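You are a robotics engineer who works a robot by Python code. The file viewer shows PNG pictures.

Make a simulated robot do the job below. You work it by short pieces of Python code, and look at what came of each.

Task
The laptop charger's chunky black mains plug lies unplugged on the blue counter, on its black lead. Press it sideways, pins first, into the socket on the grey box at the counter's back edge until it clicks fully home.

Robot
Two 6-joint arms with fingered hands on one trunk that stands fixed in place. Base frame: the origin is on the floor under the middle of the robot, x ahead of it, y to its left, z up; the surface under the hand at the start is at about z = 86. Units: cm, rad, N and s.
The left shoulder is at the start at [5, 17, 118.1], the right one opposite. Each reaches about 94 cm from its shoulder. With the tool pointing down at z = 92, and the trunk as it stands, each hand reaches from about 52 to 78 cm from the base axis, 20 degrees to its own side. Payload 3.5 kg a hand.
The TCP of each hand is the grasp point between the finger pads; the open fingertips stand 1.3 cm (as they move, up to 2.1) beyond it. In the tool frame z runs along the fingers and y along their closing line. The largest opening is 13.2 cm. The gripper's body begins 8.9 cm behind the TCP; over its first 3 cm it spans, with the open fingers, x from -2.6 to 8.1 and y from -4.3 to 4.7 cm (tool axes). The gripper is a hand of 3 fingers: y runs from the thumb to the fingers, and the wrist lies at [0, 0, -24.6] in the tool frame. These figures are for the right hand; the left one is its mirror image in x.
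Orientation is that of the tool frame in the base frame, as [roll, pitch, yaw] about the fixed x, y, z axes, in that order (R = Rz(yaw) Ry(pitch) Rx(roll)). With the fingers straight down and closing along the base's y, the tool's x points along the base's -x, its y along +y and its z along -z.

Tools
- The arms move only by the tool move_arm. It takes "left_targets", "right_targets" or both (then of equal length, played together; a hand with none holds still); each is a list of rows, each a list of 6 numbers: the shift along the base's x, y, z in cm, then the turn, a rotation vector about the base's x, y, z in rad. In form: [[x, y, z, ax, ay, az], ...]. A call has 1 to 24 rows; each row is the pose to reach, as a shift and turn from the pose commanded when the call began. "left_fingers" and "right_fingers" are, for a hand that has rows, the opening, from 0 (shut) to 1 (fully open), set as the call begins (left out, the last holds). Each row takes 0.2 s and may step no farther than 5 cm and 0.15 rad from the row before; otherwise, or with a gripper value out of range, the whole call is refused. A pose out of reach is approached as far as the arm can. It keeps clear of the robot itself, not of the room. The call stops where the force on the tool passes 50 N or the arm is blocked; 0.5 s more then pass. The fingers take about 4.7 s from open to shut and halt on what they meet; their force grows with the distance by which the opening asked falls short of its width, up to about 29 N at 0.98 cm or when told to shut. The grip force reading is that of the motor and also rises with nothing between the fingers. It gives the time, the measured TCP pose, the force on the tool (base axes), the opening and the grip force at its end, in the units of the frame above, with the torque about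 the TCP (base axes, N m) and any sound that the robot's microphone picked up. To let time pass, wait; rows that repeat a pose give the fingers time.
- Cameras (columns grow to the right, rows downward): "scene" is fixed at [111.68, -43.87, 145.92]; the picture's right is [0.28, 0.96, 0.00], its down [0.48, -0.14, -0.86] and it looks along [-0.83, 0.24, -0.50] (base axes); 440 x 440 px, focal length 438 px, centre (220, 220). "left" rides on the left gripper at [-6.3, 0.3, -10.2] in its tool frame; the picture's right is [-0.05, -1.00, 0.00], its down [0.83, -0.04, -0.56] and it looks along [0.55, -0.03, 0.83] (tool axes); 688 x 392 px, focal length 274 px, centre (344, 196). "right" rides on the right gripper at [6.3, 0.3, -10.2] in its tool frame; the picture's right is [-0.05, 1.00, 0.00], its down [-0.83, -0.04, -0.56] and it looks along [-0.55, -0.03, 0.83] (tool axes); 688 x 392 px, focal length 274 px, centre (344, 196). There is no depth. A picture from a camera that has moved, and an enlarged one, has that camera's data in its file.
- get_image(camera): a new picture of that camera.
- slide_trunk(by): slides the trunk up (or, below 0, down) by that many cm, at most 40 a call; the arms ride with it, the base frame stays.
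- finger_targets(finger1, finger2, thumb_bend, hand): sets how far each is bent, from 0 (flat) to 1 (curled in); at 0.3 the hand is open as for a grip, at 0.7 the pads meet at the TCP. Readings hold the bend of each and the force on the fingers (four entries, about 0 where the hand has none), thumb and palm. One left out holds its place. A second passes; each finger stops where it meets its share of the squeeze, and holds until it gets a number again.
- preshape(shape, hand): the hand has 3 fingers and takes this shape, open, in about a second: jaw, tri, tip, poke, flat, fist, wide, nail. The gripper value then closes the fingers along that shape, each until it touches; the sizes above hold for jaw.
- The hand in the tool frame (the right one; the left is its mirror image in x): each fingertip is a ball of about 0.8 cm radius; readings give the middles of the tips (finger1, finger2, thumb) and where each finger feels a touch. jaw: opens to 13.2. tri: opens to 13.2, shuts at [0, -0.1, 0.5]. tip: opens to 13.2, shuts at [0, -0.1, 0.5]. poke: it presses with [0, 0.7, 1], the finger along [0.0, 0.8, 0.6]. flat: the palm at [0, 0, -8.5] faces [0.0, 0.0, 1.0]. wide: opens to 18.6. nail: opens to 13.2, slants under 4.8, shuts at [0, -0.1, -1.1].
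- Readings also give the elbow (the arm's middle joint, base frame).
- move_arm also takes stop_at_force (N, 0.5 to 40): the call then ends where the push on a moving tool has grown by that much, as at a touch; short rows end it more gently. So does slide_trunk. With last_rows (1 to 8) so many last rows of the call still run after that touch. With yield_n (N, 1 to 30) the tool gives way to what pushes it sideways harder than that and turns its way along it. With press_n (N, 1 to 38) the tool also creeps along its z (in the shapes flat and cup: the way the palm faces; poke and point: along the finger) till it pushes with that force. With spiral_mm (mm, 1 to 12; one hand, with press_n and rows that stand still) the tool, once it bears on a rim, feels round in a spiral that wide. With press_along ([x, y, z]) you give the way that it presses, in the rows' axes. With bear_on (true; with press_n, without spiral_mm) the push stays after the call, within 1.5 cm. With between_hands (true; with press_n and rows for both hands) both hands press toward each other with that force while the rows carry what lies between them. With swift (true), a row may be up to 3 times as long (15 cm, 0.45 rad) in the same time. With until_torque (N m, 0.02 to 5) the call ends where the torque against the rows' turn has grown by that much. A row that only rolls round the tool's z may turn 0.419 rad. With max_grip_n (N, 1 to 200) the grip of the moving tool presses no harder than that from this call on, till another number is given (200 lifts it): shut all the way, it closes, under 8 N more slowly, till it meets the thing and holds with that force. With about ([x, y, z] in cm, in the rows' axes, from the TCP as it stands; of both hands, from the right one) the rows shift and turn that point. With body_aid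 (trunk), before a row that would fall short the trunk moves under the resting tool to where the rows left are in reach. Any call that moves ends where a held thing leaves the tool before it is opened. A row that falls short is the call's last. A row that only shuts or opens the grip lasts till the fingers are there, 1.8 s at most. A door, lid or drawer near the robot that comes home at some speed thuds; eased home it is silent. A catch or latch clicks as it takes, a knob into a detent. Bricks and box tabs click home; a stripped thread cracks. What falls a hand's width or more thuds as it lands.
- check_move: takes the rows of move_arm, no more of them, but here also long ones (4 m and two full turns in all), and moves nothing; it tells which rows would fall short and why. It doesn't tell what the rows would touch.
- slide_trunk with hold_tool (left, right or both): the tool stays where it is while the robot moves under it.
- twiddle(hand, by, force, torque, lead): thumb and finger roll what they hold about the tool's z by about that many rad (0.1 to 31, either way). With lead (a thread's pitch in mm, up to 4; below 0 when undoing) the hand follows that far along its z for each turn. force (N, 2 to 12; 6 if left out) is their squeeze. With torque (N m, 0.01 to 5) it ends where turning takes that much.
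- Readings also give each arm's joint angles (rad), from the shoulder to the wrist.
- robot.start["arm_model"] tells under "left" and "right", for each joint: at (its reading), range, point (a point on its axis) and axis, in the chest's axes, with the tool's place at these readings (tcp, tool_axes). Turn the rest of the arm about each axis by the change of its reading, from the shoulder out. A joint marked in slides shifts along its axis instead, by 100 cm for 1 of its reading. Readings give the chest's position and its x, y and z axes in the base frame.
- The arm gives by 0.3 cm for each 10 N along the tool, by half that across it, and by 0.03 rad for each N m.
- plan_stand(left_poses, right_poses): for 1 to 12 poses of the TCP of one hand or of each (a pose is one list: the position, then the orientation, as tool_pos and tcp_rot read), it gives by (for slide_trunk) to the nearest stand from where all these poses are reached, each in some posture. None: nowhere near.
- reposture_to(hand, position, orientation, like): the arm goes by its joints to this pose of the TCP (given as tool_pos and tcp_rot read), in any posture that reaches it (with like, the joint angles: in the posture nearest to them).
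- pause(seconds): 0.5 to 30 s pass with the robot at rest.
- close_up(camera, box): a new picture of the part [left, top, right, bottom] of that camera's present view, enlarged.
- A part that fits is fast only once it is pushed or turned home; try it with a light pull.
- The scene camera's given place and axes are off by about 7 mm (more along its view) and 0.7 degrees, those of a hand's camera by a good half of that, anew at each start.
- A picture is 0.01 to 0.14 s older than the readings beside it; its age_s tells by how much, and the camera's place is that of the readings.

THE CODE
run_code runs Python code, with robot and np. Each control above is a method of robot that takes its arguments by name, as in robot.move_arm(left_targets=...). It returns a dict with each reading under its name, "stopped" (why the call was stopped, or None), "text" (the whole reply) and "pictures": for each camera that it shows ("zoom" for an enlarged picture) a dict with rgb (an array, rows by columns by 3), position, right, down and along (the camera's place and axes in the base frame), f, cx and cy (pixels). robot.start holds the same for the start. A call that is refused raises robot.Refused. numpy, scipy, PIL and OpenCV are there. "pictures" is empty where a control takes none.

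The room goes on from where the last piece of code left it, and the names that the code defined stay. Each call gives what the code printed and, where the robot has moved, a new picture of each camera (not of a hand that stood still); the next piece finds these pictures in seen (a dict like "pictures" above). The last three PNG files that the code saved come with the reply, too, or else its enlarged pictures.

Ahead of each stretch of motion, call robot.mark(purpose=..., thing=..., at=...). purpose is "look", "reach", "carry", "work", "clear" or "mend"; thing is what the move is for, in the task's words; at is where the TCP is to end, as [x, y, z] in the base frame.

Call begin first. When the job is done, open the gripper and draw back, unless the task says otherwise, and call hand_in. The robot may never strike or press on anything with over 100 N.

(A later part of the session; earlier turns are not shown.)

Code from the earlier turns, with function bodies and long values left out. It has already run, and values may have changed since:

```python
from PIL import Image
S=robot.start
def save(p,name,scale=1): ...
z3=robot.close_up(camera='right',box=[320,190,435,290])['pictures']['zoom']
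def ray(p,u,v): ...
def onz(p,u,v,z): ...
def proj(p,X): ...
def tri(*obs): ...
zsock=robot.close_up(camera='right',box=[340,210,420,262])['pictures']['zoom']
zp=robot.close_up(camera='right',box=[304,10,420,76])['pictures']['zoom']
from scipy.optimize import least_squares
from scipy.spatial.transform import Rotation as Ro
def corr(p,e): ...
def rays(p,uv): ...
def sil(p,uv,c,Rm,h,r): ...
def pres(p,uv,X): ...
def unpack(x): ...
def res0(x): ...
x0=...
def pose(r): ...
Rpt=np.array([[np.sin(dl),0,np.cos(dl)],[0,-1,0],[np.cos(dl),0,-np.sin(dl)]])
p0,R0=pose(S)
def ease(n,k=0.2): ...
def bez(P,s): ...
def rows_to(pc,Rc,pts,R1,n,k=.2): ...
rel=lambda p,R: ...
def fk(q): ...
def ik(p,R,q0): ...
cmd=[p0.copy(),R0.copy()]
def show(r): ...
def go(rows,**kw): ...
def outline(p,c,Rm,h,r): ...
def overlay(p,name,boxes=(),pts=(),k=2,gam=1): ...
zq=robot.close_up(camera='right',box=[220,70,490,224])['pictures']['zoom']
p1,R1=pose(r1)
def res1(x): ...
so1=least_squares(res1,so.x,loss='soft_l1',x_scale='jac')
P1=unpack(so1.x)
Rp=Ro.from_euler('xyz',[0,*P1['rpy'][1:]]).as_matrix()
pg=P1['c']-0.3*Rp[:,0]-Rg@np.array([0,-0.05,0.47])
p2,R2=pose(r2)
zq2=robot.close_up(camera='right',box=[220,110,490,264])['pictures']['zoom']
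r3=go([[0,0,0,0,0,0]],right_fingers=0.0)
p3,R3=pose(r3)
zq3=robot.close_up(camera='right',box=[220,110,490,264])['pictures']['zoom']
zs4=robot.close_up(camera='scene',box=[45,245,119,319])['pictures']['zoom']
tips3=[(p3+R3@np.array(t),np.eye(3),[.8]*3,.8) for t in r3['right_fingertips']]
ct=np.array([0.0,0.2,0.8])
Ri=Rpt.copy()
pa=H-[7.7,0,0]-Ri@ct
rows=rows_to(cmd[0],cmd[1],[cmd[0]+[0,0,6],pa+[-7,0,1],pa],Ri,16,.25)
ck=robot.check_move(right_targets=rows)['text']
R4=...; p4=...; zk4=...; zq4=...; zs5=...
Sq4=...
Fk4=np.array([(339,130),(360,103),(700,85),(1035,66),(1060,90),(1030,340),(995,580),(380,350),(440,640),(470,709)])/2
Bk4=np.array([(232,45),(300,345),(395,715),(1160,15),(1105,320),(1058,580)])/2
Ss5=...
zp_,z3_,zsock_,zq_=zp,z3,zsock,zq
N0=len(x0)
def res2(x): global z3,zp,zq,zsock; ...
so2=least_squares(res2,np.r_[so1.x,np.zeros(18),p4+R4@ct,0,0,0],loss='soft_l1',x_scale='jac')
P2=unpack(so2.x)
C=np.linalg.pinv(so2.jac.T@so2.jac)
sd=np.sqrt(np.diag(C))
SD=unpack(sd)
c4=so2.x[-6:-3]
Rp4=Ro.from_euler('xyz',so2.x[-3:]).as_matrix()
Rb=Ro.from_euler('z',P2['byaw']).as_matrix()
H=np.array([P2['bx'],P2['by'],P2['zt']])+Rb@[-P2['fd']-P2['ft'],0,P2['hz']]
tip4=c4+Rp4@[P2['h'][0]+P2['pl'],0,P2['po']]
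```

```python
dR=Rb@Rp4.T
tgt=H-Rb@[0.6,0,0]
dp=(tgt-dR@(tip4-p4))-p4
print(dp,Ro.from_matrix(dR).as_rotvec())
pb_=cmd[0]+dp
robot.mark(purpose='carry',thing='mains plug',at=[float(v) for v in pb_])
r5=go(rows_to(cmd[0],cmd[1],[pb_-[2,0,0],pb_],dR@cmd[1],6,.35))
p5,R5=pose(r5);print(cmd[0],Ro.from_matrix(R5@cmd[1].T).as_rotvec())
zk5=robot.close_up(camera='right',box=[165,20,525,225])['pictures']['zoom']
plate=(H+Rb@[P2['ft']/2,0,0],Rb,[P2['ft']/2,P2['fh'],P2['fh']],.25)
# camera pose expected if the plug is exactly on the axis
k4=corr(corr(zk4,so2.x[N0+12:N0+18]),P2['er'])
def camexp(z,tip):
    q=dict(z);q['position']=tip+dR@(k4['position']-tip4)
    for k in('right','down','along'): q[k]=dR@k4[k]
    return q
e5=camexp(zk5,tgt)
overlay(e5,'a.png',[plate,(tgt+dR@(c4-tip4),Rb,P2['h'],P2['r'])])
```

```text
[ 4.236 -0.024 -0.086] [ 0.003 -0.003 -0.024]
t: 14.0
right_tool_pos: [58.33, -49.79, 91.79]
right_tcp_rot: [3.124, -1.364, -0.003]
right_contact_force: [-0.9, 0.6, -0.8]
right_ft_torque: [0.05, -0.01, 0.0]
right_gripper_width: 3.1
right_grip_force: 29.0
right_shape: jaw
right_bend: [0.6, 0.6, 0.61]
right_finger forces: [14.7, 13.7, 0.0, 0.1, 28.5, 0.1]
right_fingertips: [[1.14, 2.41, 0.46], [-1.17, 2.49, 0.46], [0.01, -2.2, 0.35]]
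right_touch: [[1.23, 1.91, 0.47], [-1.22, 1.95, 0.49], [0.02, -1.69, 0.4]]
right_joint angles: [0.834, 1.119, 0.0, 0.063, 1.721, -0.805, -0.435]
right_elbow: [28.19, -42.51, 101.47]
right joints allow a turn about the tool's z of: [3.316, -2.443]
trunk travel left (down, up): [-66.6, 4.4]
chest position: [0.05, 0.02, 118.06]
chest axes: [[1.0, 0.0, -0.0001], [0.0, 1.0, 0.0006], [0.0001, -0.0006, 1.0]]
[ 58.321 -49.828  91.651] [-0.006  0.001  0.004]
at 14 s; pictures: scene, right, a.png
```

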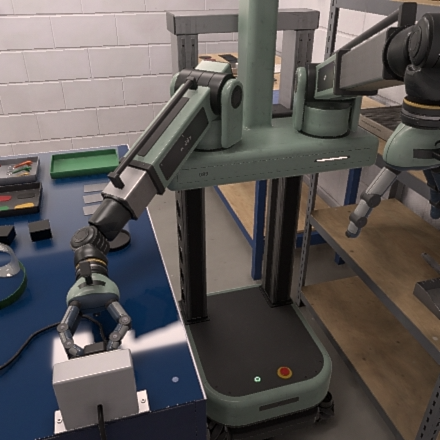

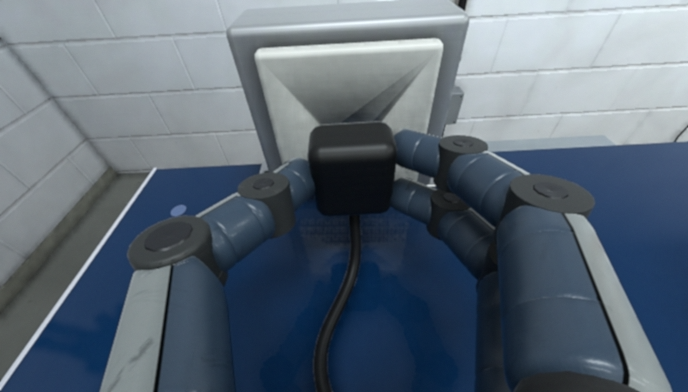

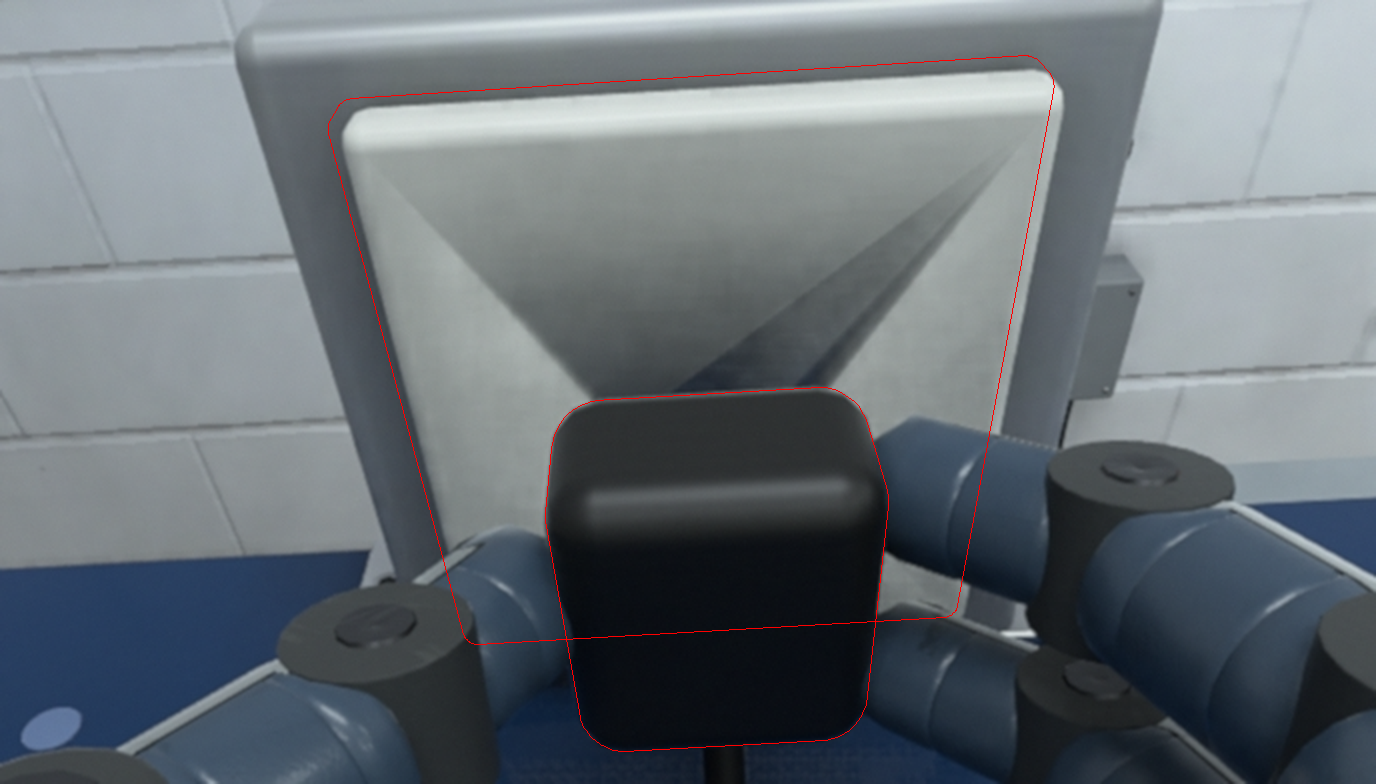

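```python
Fk5=np.array([(342,140),(365,108),(700,89),(1035,70),(1064,102),(1035,260),(1008,405),(385,300),(440,520)])/2
Bk5=np.array([(235,50),(310,290),(380,530),(1162,18),(1115,210),(1072,395)])/2
from scipy.ndimage import map_coordinates,gaussian_filter
def snap(z,uv,nrm,w=4):
    g=gaussian_filter(np.asarray(z['rgb'],float).mean(2),.8);t=np.arange(-w,w+.01,.1);out=[]
    for p,n in zip(uv,nrm):
        n=np.array(n,float);n/=np.linalg.norm(n);q=p[None]+t[:,None]*n
        s=map_coordinates(g,[q[:,1]-.5,q[:,0]-.5],order=3);out.append(q[np.argmax(-np.gradient(s))])
    return np.array(out)
def lin(a,b,n=8): return np.linspace(a,b,n)/2
def plate_pts(z,top,lef,rig):
    return np.r_[snap(z,lin(*top),[(0,-1)]*8),snap(z,lin(*lef),[(-1,0)]*8),snap(z,lin(*rig),[(1,0)]*8)]
E4=plate_pts(zk4,((400,101),(1000,68)),((347,180),(440,640)),((1055,140),(997,560)))
E5=plate_pts(zk5,((400,106),(1000,72)),((353,180),(440,520)),((1057,140),(1008,405)))
boxm=(np.array([P2['bx'],P2['by'],P2['zt']+P2['bh']/2]),Rb,[P2['fd'],P2['bw'],P2['bh']/2],.4)
def moved(e,piv,x):
    q=dict(e);Rm=Ro.from_rotvec(x[3:]).as_matrix();q['position']=piv+x[:3]+Rm@(e['position']-piv)
    for k in('right','down','along'): q[k]=Rm@e[k]
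    return q
print('res4',sil(k4,E4,*plate).round(2))
def f5(x):
    q=moved(e5,tgt,x)
    return np.r_[sil(q,E5,*plate)/.02,sil(q,Bk5,*boxm)/.05,pres(q,(51/2,728/2),[*P2['dot'],P2['zt']+.02])/.05,x[3:]/.008,x[:3]/.2]
s5=least_squares(f5,np.zeros(6),loss='soft_l1');print(s5.x,np.sqrt(np.diag(np.linalg.inv(s5.jac.T@s5.jac))));print(s5.fun.round(1))
print('by readings',p5-p4-dp, zk5['position']-zk4['position']-(e5['position']-k4['position']))
```

```text
res4 [-0.02 -0.02 -0.02 -0.02 -0.02 -0.02 -0.02 -0.02  0.02  0.02  0.02  0.02  0.02  0.01  0.01  0.01  0.03  0.03  0.02  0.03  0.03  0.02  0.02  0.02]
[ 0.043  0.106  0.122 -0.002  0.001  0.011] [0.018 0.012 0.009 0.002 0.006 0.006]
[ 0.  -0.2  0.  -0.  -0.  -0.  -0.1  0.1 -0.1  0.1  0.4 -0.1  0.1 -0.1  0.1 -0.1  0.1 -0.  -0.1 -0.1  0.1 -0.  -0.1  0.1 -0.3 -0.8  0.6  0.   0.   0.7 -0.3
  0.1 -0.2 -0.3  0.1  1.3  0.2  0.5  0.6]
by readings [-0.006  0.034  0.026] [-0.023  0.085  0.175]
at 14 s; pictures: none, as the robot has not moved
```

```python
yaw=-0.007
cy=-0.095-yaw*3.6
rows=[[x,cy,-0.10,0,0,yaw] for x in (0.15,0.35,0.55,0.75,0.95,1.15,1.4,1.65,1.9,2.15,2.3)]
robot.mark(purpose='work',thing='mains plug into the socket',at=[float(v) for v in cmd[0]+[2.25,cy,-.1]])
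r6=go(rows,stop_at_force=10)
p6,R6=pose(r6);print('advance',p6-p5)
zk6=robot.close_up(camera='right',box=[165,20,525,225])['pictures']['zoom']
overlay(zk6,'a.png',gam=.75)
```

```text
t: 16.9
right_tool_pos: [59.92, -49.91, 91.69]
right_tcp_rot: [3.126, -1.362, -0.013]
right_contact_force: [-1.7, -0.9, -0.3]
right_ft_torque: [0.01, 0.01, 0.01]
right_gripper_width: 3.11
right_grip_force: 29.1
right_shape: jaw
right_bend: [0.6, 0.6, 0.61]
right_finger forces: [15.4, 14.6, 0.1, 0.0, 29.8, 0.0]
right_fingertips: [[1.14, 2.41, 0.46], [-1.2, 2.41, 0.51], [0.01, -2.2, 0.35]]
right_touch: [[1.24, 1.88, 0.48], [-1.16, 1.93, 0.51], [0.02, -1.73, 0.39]]
right_joint angles: [0.806, 1.126, 0.0, 0.073, 1.735, -0.77, -0.431]
right_elbow: [29.71, -42.72, 101.31]
right joints allow a turn about the tool's z of: [3.316, -2.443]
trunk travel left (down, up): [-66.6, 4.4]
chest position: [0.04, 0.03, 118.07]
chest axes: [[1.0, 0.0002, 0.0001], [-0.0002, 1.0, 0.0005], [-0.0001, -0.0005, 1.0]]
stopped in row 11 (right hand): the force on the tool changed by as much as was asked; the commanded pose now lies on the row's line, as far along as the tool got
advance [ 1.59 -0.12 -0.1 ]
at 17 s; pictures: scene, right, a.png
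```

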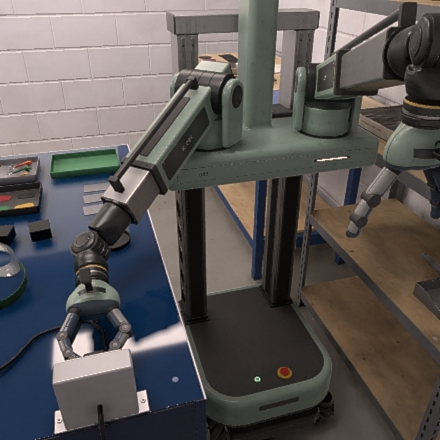

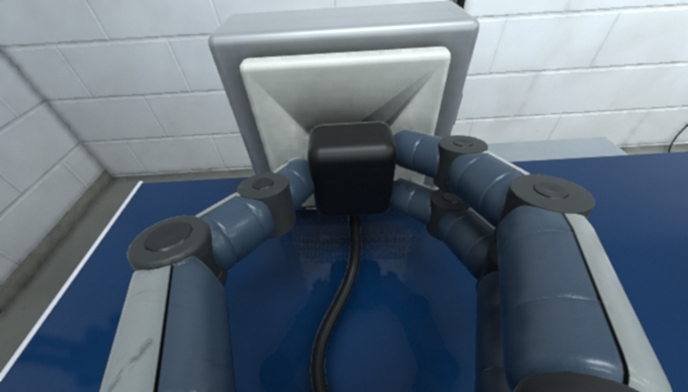

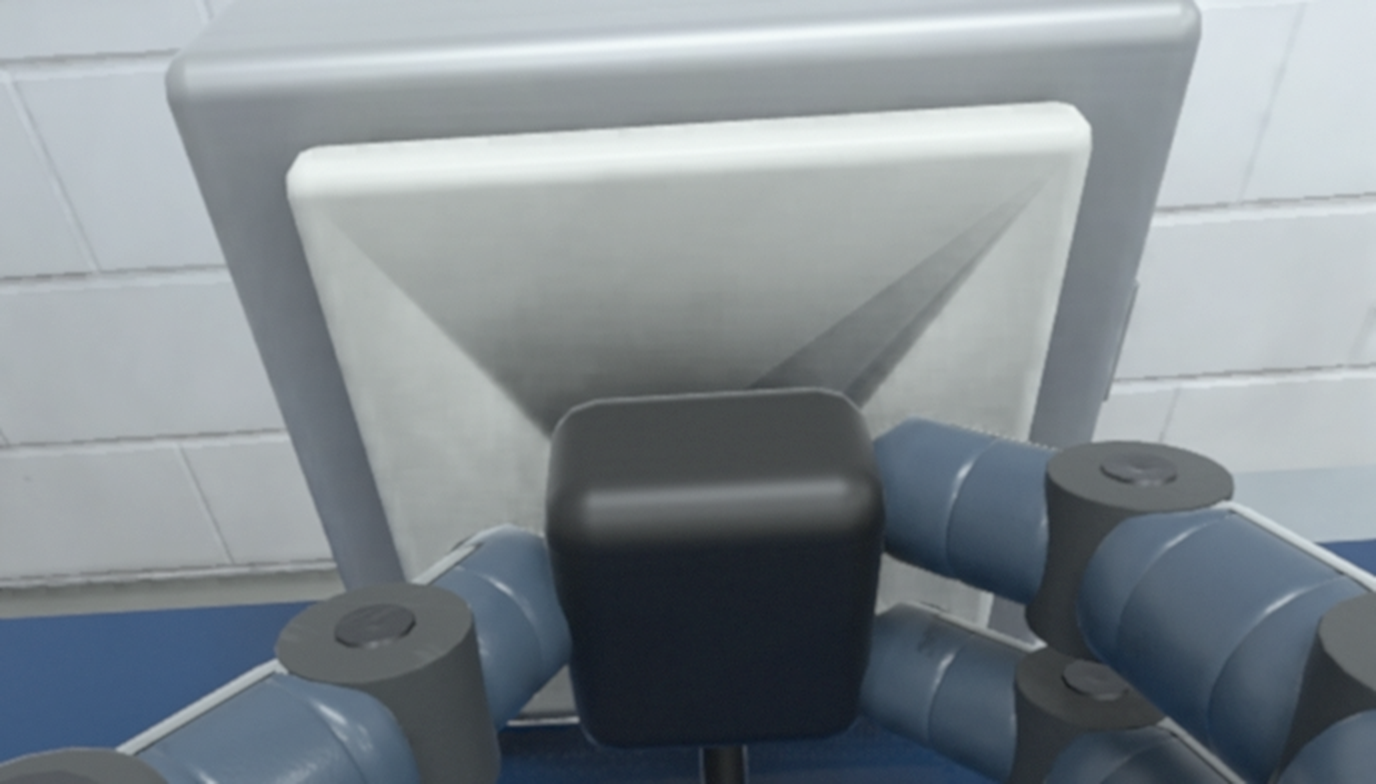

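```python
cmd[0]=p6.copy()
rows=[[x,0,-0.05*x,0,0,0] for x in np.arange(1,11)*0.16]
robot.mark(purpose='work',thing='mains plug into the socket',at=[float(v) for v in p6+[0.7,0,0]])
r7=go(rows,stop_at_force=35)
p7,R7=pose(r7);print('advance',p7-p5)
zk7=robot.close_up(camera='right',box=[165,20,525,225])['pictures']['zoom']
t7=H+Rb@[P2['pl'],0,0]
e7=camexp(zk7,t7)
overlay(e7,'a.png',[plate,(t7+dR@(c4-tip4),Rb,P2['h'],P2['r'])],gam=.75)
```

```text
t: 19.3
right_tool_pos: [60.53, -49.91, 91.71]
right_tcp_rot: [3.126, -1.362, -0.012]
right_contact_force: [-21.6, 2.7, -4.4]
right_ft_torque: [0.02, -0.01, 0.08]
right_gripper_width: 3.34
right_grip_force: 29.4
right_shape: jaw
right_bend: [0.61, 0.61, 0.61]
right_finger forces: [16.3, 16.3, 0.0, 0.0, 35.4, 0.0]
right_fingertips: [[1.17, 2.42, 0.39], [-1.19, 2.36, 0.44], [-0.13, -2.2, 0.3]]
right_touch: [[1.23, 1.94, 0.43], [-1.2, 1.85, 0.33], [-0.05, -1.68, 0.29]]
right_joint angles: [0.792, 1.131, 0.0, 0.08, 1.733, -0.756, -0.424]
right_elbow: [30.27, -42.52, 101.29]
right joints allow a turn about the tool's z of: [3.316, -2.618]
trunk travel left (down, up): [-66.6, 4.4]
chest position: [-0.21, -0.13, 118.12]
chest axes: [[1.0, -0.0001, 0.0016], [0.0001, 1.0, 0.0005], [-0.0016, -0.0005, 1.0]]
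heard: snap
advance [ 2.2  -0.12 -0.08]
at 19 s; pictures: scene, right, a.png
```

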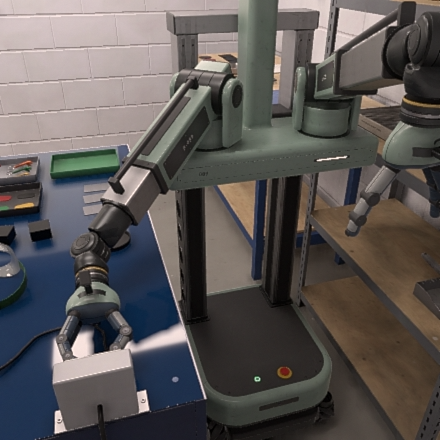

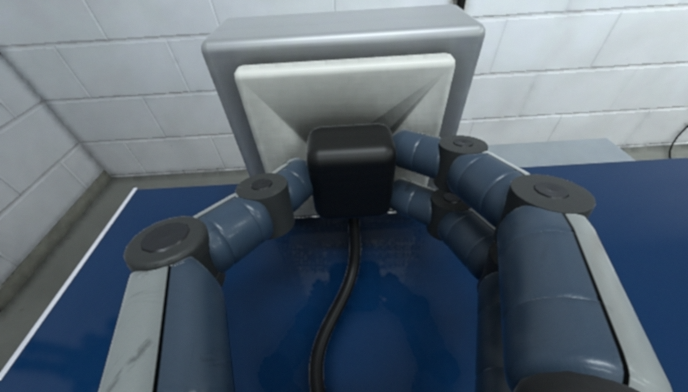

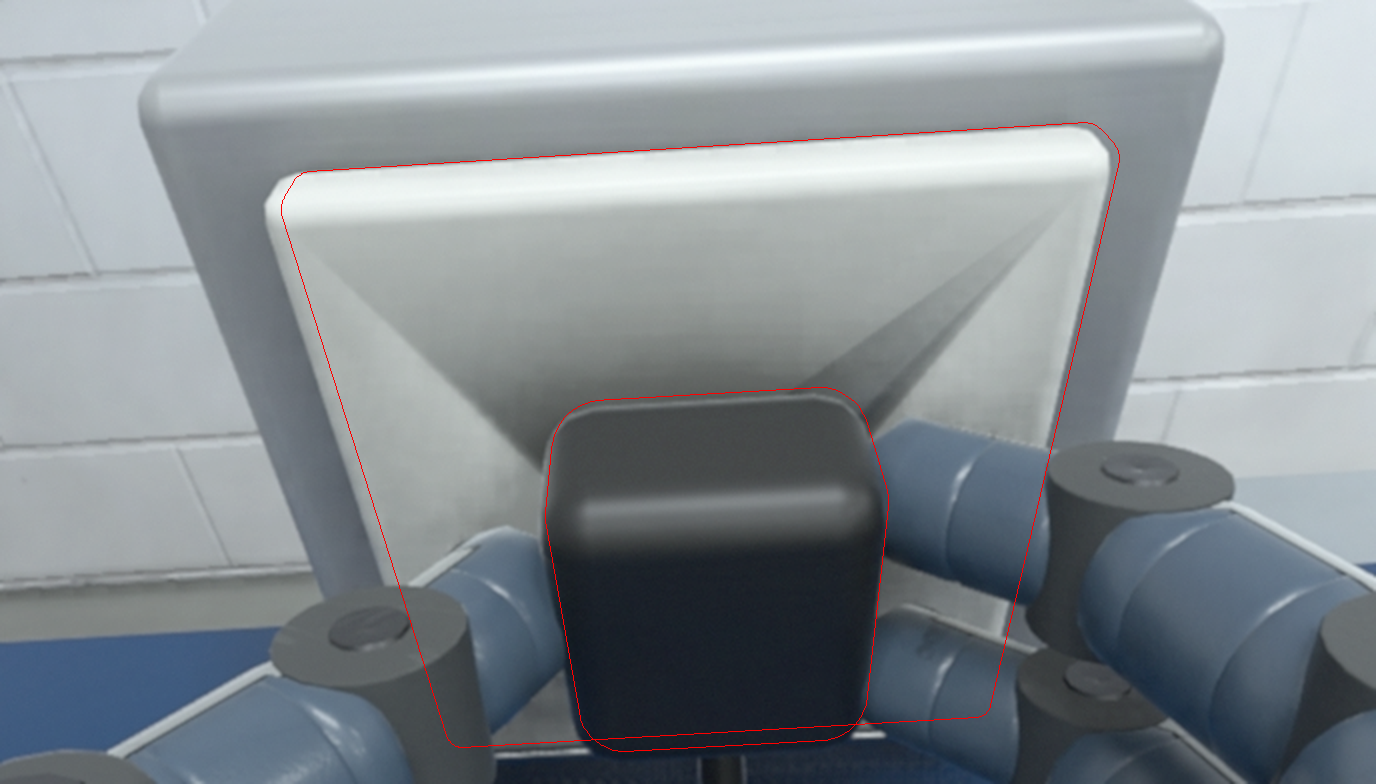

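```python
E7=plate_pts(zk7,((330,170),(1050,127)),((277,250),(380,575)),((1105,200),(1050,430)))
Bk7=np.array([(139,103),(230,370),(305,590),(1223,45),(1170,250),(1115,432)])/2
def f7(x):
    q=moved(e7,t7,x)
    return np.r_[sil(q,E7,*plate)/.02,sil(q,Bk7,*boxm)/.05,x[3:]/.008,x[:3]/.3]
s7=least_squares(f7,np.zeros(6),loss='soft_l1');k7=moved(e7,t7,s7.x);print(s7.x)
Sq7=np.array([(542,515),(547,455),(555,430),(575,413),(600,405),(710,399),(815,394),(843,400),(866,424),(886,500),(877,600),(858,718),(843,735),(815,742),(680,750),(620,752),(595,745),(578,722)])/2
cH=t7+dR@(c4-tip4)
g=least_squares(lambda x:np.r_[sil(k7,Sq7,cH+x[:3],Ro.from_rotvec(x[3:]).as_matrix()@Rb,P2['h'],P2['r'])/.02,x[3:]/.02,x[1:3]/.08],np.zeros(6));print('plug off home',g.x,np.sqrt(np.diag(np.linalg.inv(g.jac.T@g.jac))))
zl7=robot.close_up(camera='left',box=[572,115,688,181])['pictures']['zoom']
save(zl7,'a.png',1.5)
```

```text
[ 0.148 -0.142 -0.027 -0.002 -0.001 -0.003]
plug off home [ 0.104 -0.093 -0.053  0.001 -0.034 -0.005] [0.03  0.007 0.022 0.007 0.015 0.009]
at 19 s; pictures: a.png
```

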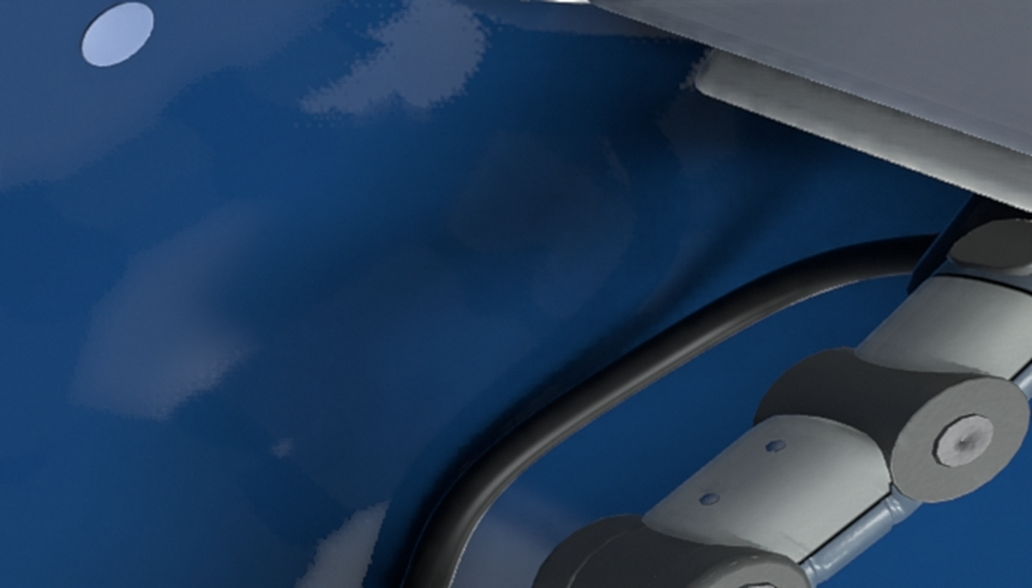

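```python
robot.mark(purpose='work',thing='mains plug (light pull to check it holds)',at=[float(v) for v in p7-[0.1,0,0]])
rows=[[-1.22*s,0.05*s,0.08*s,0,0,0] for s in (0.3,0.6,0.85,1.0)]
r8=go(rows)
p8,R8=pose(r8);print('moved',p8-p7)
zk8=robot.close_up(camera='right',box=[165,20,525,225])['pictures']['zoom']
q=dict(k7);q['rgb']=zk8['rgb']
overlay(q,'a.png',[plate,(cH+g.x[:3],Ro.from_rotvec(g.x[3:]).as_matrix()@Rb,P2['h'],P2['r'])],gam=.75)
```

```text
t: 20.2
right_tool_pos: [60.47, -49.96, 91.71]
right_tcp_rot: [3.126, -1.362, -0.013]
right_contact_force: [-0.6, -2.0, 0.2]
right_ft_torque: [-0.02, 0.0, -0.03]
right_gripper_width: 3.3
right_grip_force: 28.4
right_shape: jaw
right_bend: [0.6, 0.6, 0.61]
right_finger forces: [15.1, 15.1, 0.0, 0.0, 28.5, 0.0]
right_fingertips: [[1.18, 2.34, 0.51], [-1.17, 2.39, 0.47], [-0.13, -2.2, 0.3]]
right_touch: [[1.2, 1.88, 0.46], [-1.24, 1.94, 0.46], [0.05, -1.69, 0.32]]
right_joint angles: [0.798, 1.127, 0.0, 0.077, 1.738, -0.761, -0.429]
right_elbow: [29.98, -42.84, 101.17]
right joints allow a turn about the tool's z of: [3.316, -2.443]
trunk travel left (down, up): [-66.6, 4.4]
chest position: [0.02, -0.09, 118.0]
chest axes: [[1.0, 0.0003, 0.0], [-0.0003, 1.0, 0.0007], [0.0, -0.0007, 1.0]]
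moved [-0.06 -0.05  0.  ]
at 20 s; pictures: scene, a.png
```

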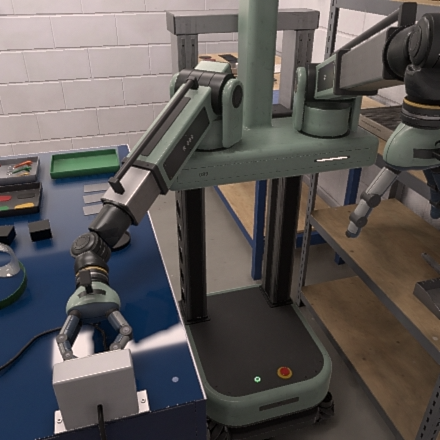

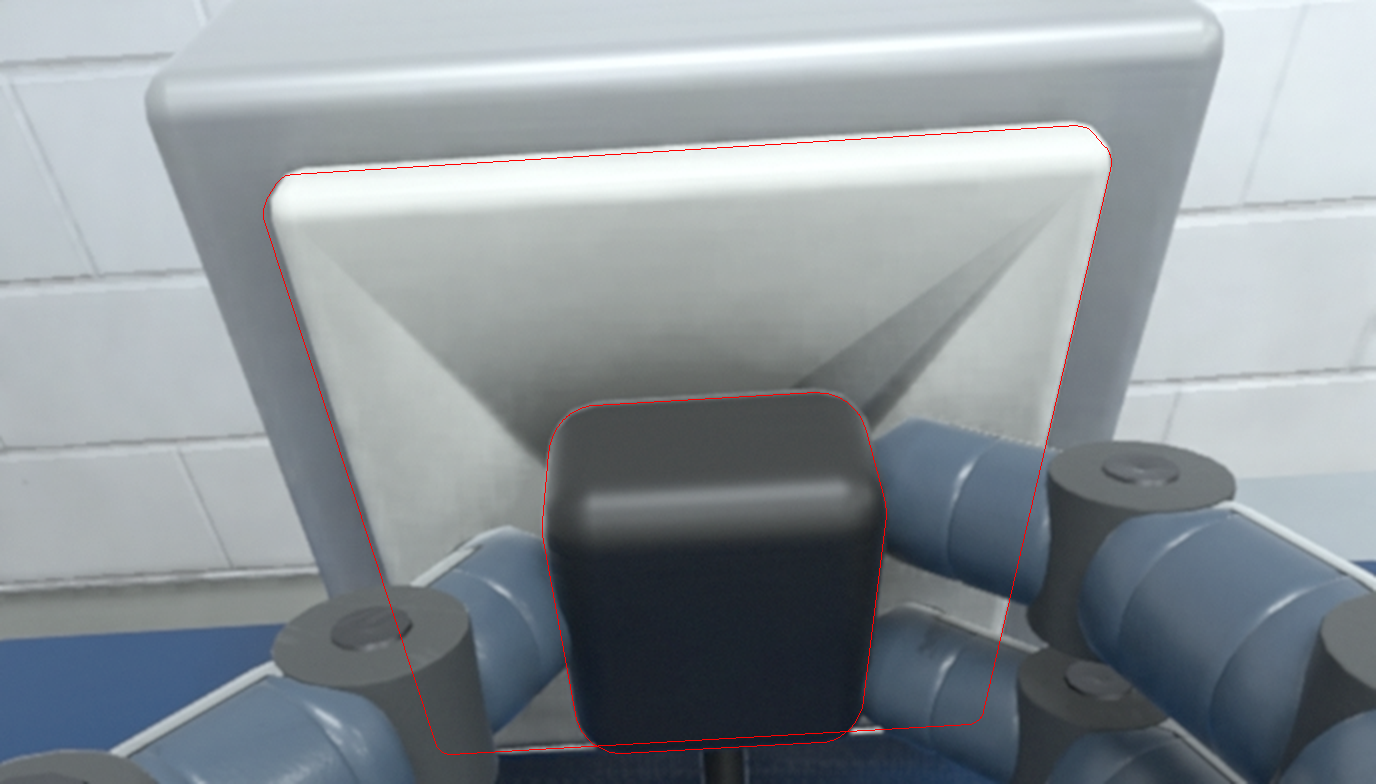

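```python
r9=go([[-0.12,0.02,0,0,0,0],[-0.23,0.04,0,0,0,0]])
p9,R9=pose(r9);print('moved',p9-p7)
zk9=robot.close_up(camera='right',box=[165,20,525,225])['pictures']['zoom']
q=dict(k7);q['rgb']=zk9['rgb']
overlay(q,'a.png',[plate,(cH+g.x[:3],Ro.from_rotvec(g.x[3:]).as_matrix()@Rb,P2['h'],P2['r'])],gam=.75)
```

```text
t: 20.8
right_tool_pos: [60.44, -49.95, 91.7]
right_tcp_rot: [3.124, -1.362, -0.013]
right_contact_force: [5.5, -2.9, 1.8]
right_ft_torque: [-0.04, 0.01, -0.03]
right_gripper_width: 3.24
right_grip_force: 28.9
right_shape: jaw
right_bend: [0.6, 0.6, 0.61]
right_finger forces: [14.7, 14.6, 0.0, 0.0, 27.1, 0.0]
right_fingertips: [[1.18, 2.34, 0.51], [-1.17, 2.39, 0.47], [-0.13, -2.2, 0.3]]
right_touch: [[1.18, 1.94, 0.47], [-1.21, 1.86, 0.6], [0.02, -1.58, 0.36]]
right_joint angles: [0.798, 1.127, 0.0, 0.077, 1.74, -0.761, -0.431]
right_elbow: [29.98, -42.84, 101.17]
right joints allow a turn about the tool's z of: [3.316, -2.443]
trunk travel left (down, up): [-66.6, 4.4]
chest position: [0.06, -0.1, 118.0]
chest axes: [[1.0, 0.0001, -0.0004], [-0.0001, 1.0, 0.0008], [0.0004, -0.0008, 1.0]]
moved [-0.09 -0.04 -0.01]
at 21 s; pictures: scene, a.png
```

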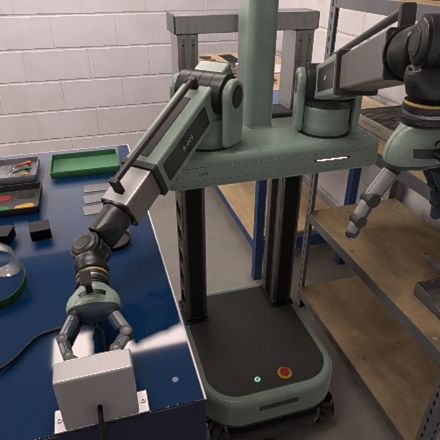

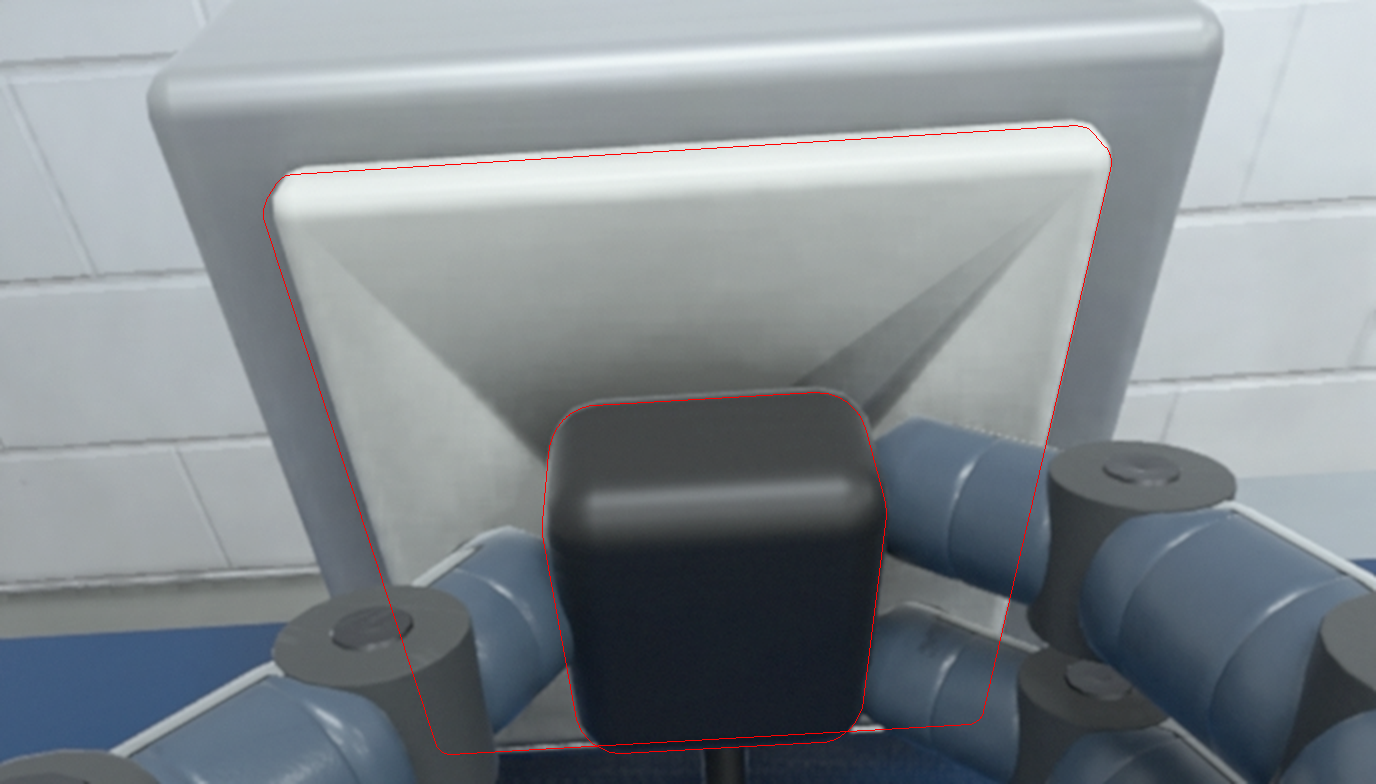

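```python
pe=p9+np.array([-11,0,8])
robot.mark(purpose='clear',thing='mains plug',at=[float(v) for v in pe])
r10=go([[0.15,-0.08,0,0,0,0]]*3,right_fingers=0.45)
if r10['right_gripper_width']>4.3 and max(r10['right_finger forces'])<1:
    rows=rows_to(cmd[0],cmd[1],[cmd[0]+[-6,0,1.3],pe],cmd[1],9,.35)
    ck=robot.check_move(right_targets=rows)['text'];print(ck)
    if ck.startswith('every row'):
        r11=go(rows,right_fingers=0.8)
        p11,R11=pose(r11)
        im=robot.get_image(camera='right')['pictures']['right']
        u,v=proj(corr(im,P2['er']),H)
        zk11=robot.close_up(camera='right',box=[int(u-110),int(v-63),int(u+110),int(v+63)])['pictures']['zoom']
        overlay(zk11,'a.png',gam=.8)
```

```text
t: 21.8
right_tool_pos: [60.35, -49.88, 91.6]
right_tcp_rot: [3.127, -1.363, -0.011]
right_contact_force: [-0.1, -0.3, -0.2]
right_mean force: [0.32, -0.05, 0.41]
right_ft_torque: [0.0, -0.02, 0.04]
right_gripper_width: 5.94
right_grip_force: 0.0
right_shape: jaw
right_bend: [0.52, 0.52, 0.52]
right_finger forces: [0.0, 0.0, 0.0, 0.0, 0.0, 0.0]
right_fingertips: [[1.23, 3.76, 0.56], [-1.21, 3.75, 0.49], [0.02, -3.84, 0.41]]
right_joint angles: [0.799, 1.127, 0.0, 0.077, 1.737, -0.763, -0.429]
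right_elbow: [29.86, -42.32, 101.1]
right joints allow a turn about the tool's z of: [3.316, -2.443]
trunk travel left (down, up): [-66.6, 4.4]
chest position: [0.0, -0.07, 117.99]
chest axes: [[1.0, 0.0, -0.0001], [0.0, 1.0, 0.0006], [0.0001, -0.0006, 1.0]]
right hand would fall short: row 7, 8, 9 (row 7: joint 3 at its end (1 is at the shoulder); short by 1.6 cm and 0.0 rad; the last pose is in reach with the trunk moved by -35.0 cm; with body_aid the robot looks for a place from which the rows are in reach)
right fingertips at the last pose, as now bent (base frame): [[50.2, -53.8, 100.7], [49.7, -53.8, 98.4], [50.1, -46.1, 99.6]]
at 22 s; pictures: scene, right
```

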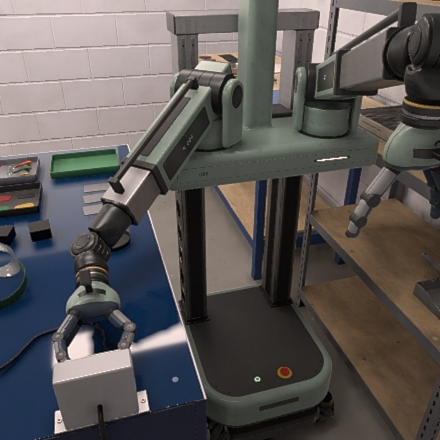

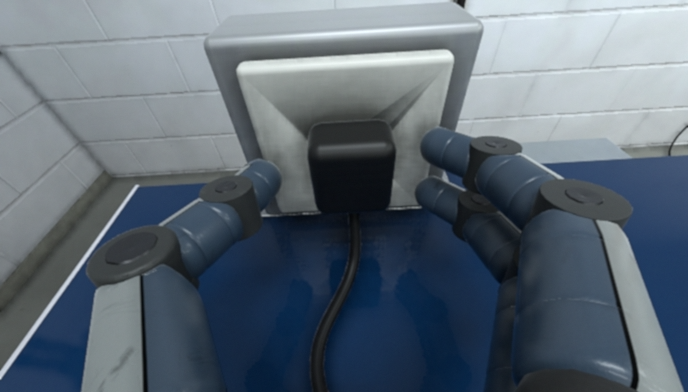

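```python
pe=cmd[0]+np.array([-10,-1,9])
Re=Ro.from_rotvec([0,0.5,0]).as_matrix()@cmd[1]
rows=rows_to(cmd[0],cmd[1],[cmd[0]+[-6,0,1.3],pe],Re,10,.35)
ck=robot.check_move(right_targets=rows)['text'];print(ck)
if ck.startswith('every row'):
    robot.mark(purpose='clear',thing='mains plug',at=[float(v) for v in pe])
    r11=go(rows,right_fingers=0.8)
    p11,R11=pose(r11)
    im=robot.get_image(camera='right')['pictures']['right']
    u,v=proj(corr(im,P2['er']),H);v=max(v,64)
    zk11=robot.close_up(camera='right',box=[int(u-110),int(v-63),int(u+110),int(v+63)])['pictures']['zoom']
    overlay(zk11,'a.png',gam=.8)
    sc=robot.get_image(camera='scene')['pictures']['scene']
    Image.fromarray(np.concatenate([S['pictures']['scene']['rgb'][130:,:230],sc['rgb'][130:,:230]],1).astype(np.uint8)).resize((1380,930),Image.LANCZOS).save('b.png')
```

```text
every row is in reach
right fingertips at the last pose, as now bent (base frame): [[51.4, -54.8, 101.3], [49.8, -54.8, 99.5], [50.7, -47.1, 100.3]]
t: 24.4
right_tool_pos: [50.24, -50.92, 100.63]
right_tcp_rot: [3.118, -0.858, -0.005]
right_contact_force: [0.3, -0.9, 0.8]
right_ft_torque: [0.0, -0.01, 0.0]
right_gripper_width: 10.38
right_grip_force: 0.1
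right_shape: jaw
right_bend: [0.38, 0.38, 0.39]
right_finger forces: [0.1, 0.0, 0.0, 0.0, 0.0, 0.1]
right_fingertips: [[1.25, 6.05, 0.51], [-1.26, 5.91, 0.47], [0.03, -6.2, 0.39]]
right_joint angles: [0.892, 1.541, 0.0, 0.005, 0.728, -1.028, 0.475]
right_elbow: [25.4, -42.35, 117.44]
right joints allow a turn about the tool's z of: [2.443, -3.491]
trunk travel left (down, up): [-66.6, 4.4]
chest position: [0.01, -0.07, 117.99]
chest axes: [[1.0, 0.0, 0.0], [0.0, 1.0, 0.0006], [0.0, -0.0006, 1.0]]
at 24 s; pictures: scene, right, a.png, b.png
```

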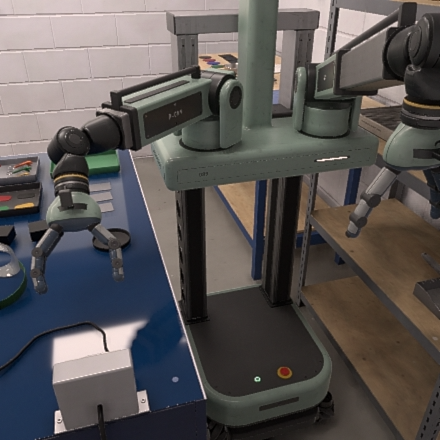

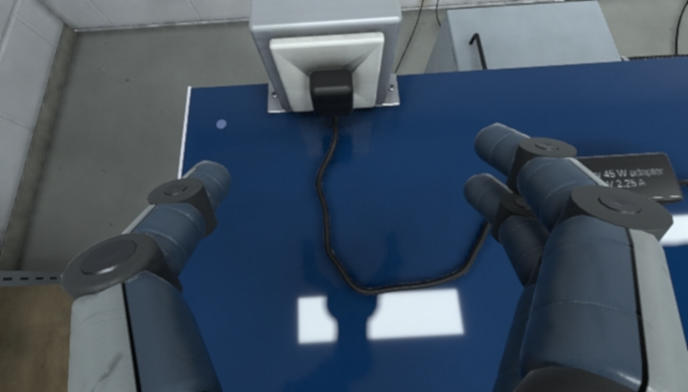

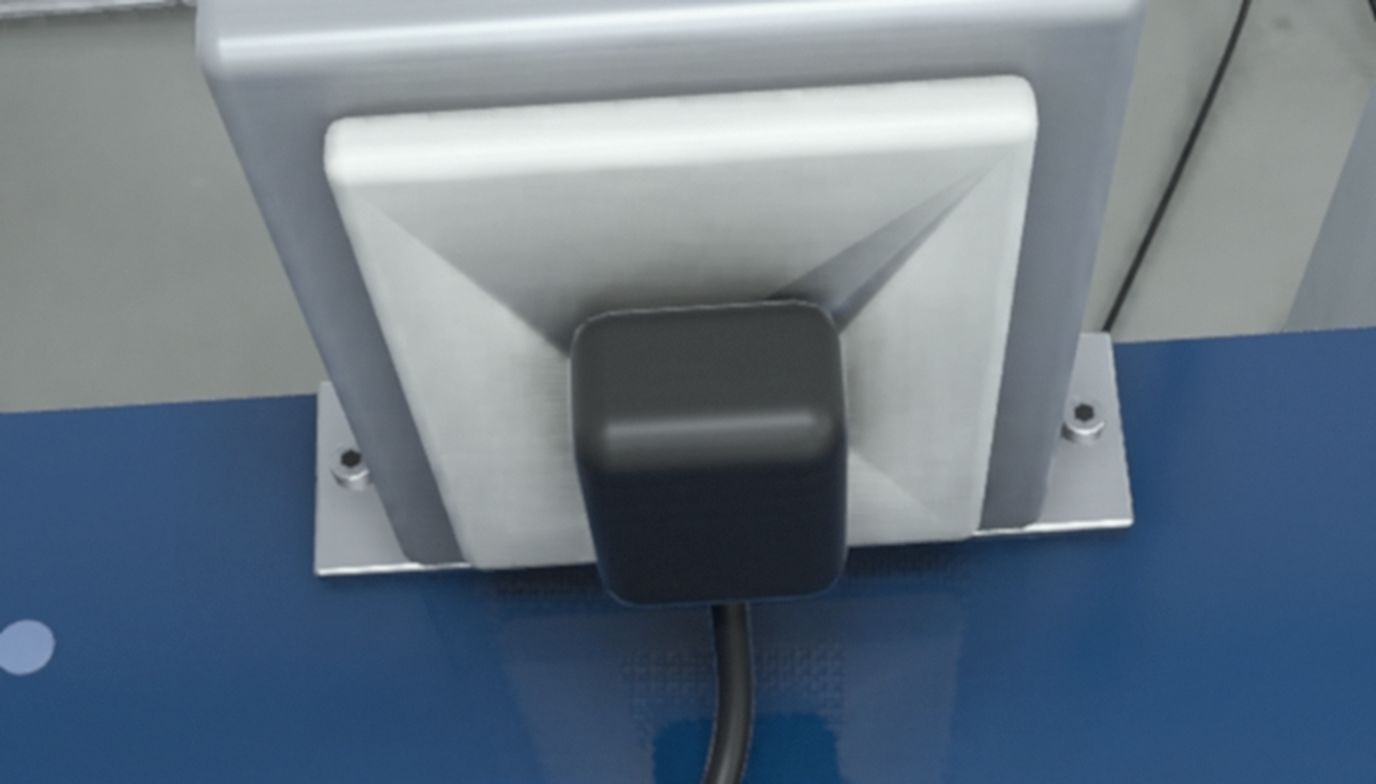

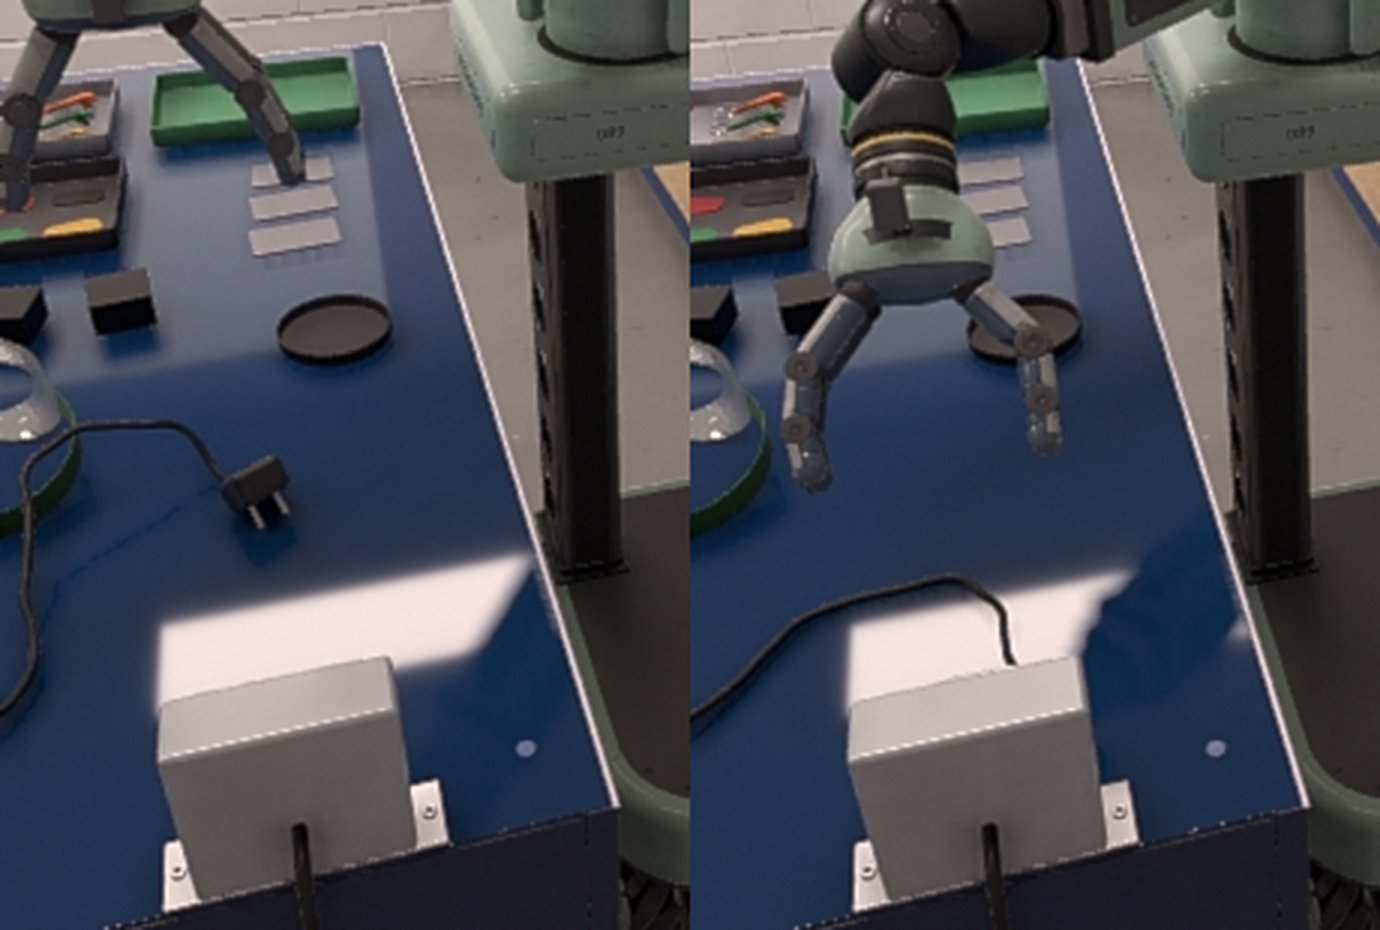

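```python
e=corr(zk11,P2['er']);O=np.array([P2['bx'],P2['by'],P2['zt']]);W=lambda v:O+Rb@np.array(v)
E11=plate_pts(zk11,((380,116),(980,77)),((338,210),(460,550)),((1033,160),(982,510)))
def f11(x):
    q=moved(e,H,x);R=list(sil(q,E11,*plate)/.03)
    for uv,X in(((351,458),W([0,P2['sw'],P2['sh']])),((1084,412),W([0,-P2['sw'],P2['sh']])),((316,571),W([-P2['fd'],P2['fw'],P2['fz']])),((1133,522),W([-P2['fd'],-P2['fw'],P2['fz']]))): R+=list(pres(q,np.array(uv)/2,X)/.04)
    return np.r_[R,x[3:]/.004,x[:3]/.2]
k11=moved(e,H,least_squares(f11,np.zeros(6)).x)
S11=np.array([(570,400),(573,338),(584,321),(605,312),(700,305),(795,300),(820,305),(836,325),(846,410),(849,500),(845,570),(833,590),(810,597),(660,605),(625,603),(606,588),(588,520)])/2
g=least_squares(lambda x:np.r_[sil(k11,S11,cH+x[:3],Ro.from_rotvec(x[3:]).as_matrix()@Rb,P2['h'],P2['r'])/.03,x[3:]/.02,x[1:3]/.05],np.zeros(6));print('plug off home',g.x)
print('brick corner before',onz(corr(S['pictures']['right'],P2['er']),247,186,89))
print('it would show now at',proj(corr(im,P2['er']),onz(corr(S['pictures']['right'],P2['er']),247,186,89)))
print('far corner before',onz(corr(S['pictures']['right'],P2['er']),174,157,86.5),'now',onz(corr(im,P2['er']),670,203,86.5))
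def top(p):
    xs,ys=np.meshgrid(np.linspace(70,35,525),np.linspace(-40,-95,825),indexing='ij')
    uv=proj(corr(p,P2['er']),np.stack([xs,ys,xs*0+88.8],-1))
    return np.stack([map_coordinates(np.asarray(p['rgb'])[...,c],[uv[...,1],uv[...,0]],order=1) for c in range(3)],-1)
Image.fromarray(np.concatenate([top(S['pictures']['right']),top(im)],0).astype(np.uint8)).save('a.png')
```

```text
plug off home [-0.076 -0.087  0.031 -0.008  0.013 -0.007]
brick corner before [ 54.886 -68.672  89.   ]
it would show now at [546.896 162.295]
far corner before [ 50.85  -79.325  86.5  ] now [ 51.016 -80.845  86.5  ]
at 24 s; pictures: a.png
```

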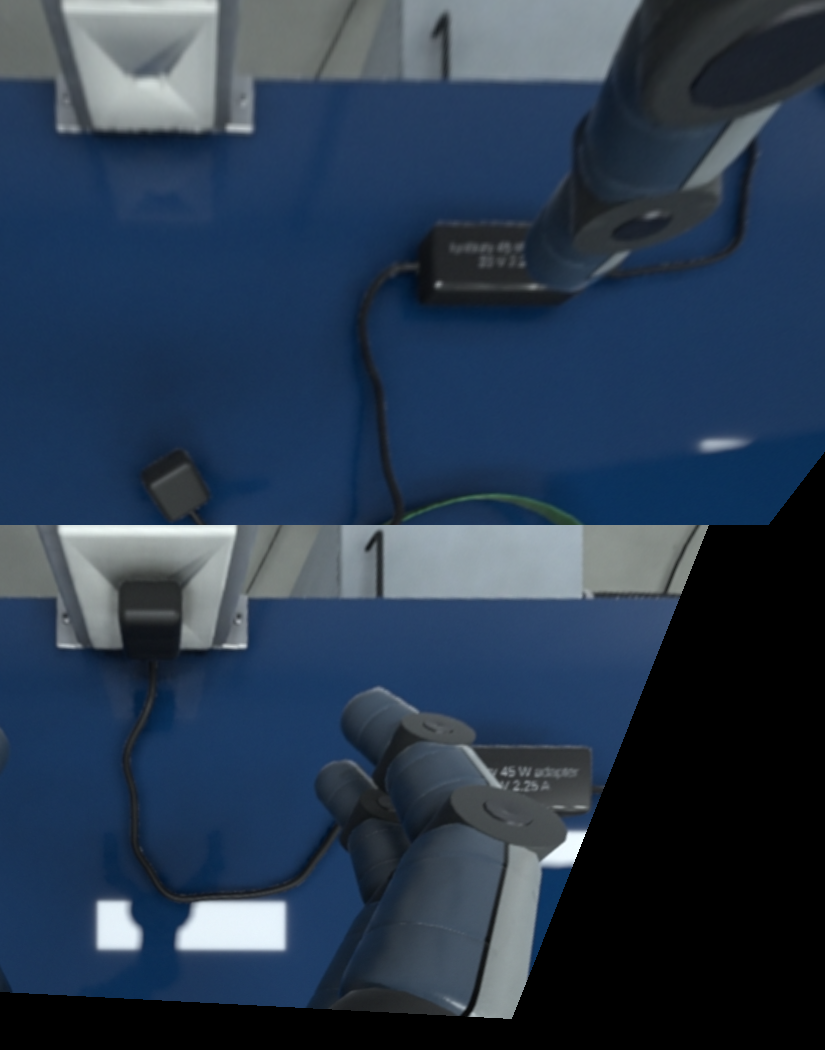

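Request:
hand_in()

```text
Handed in.
```

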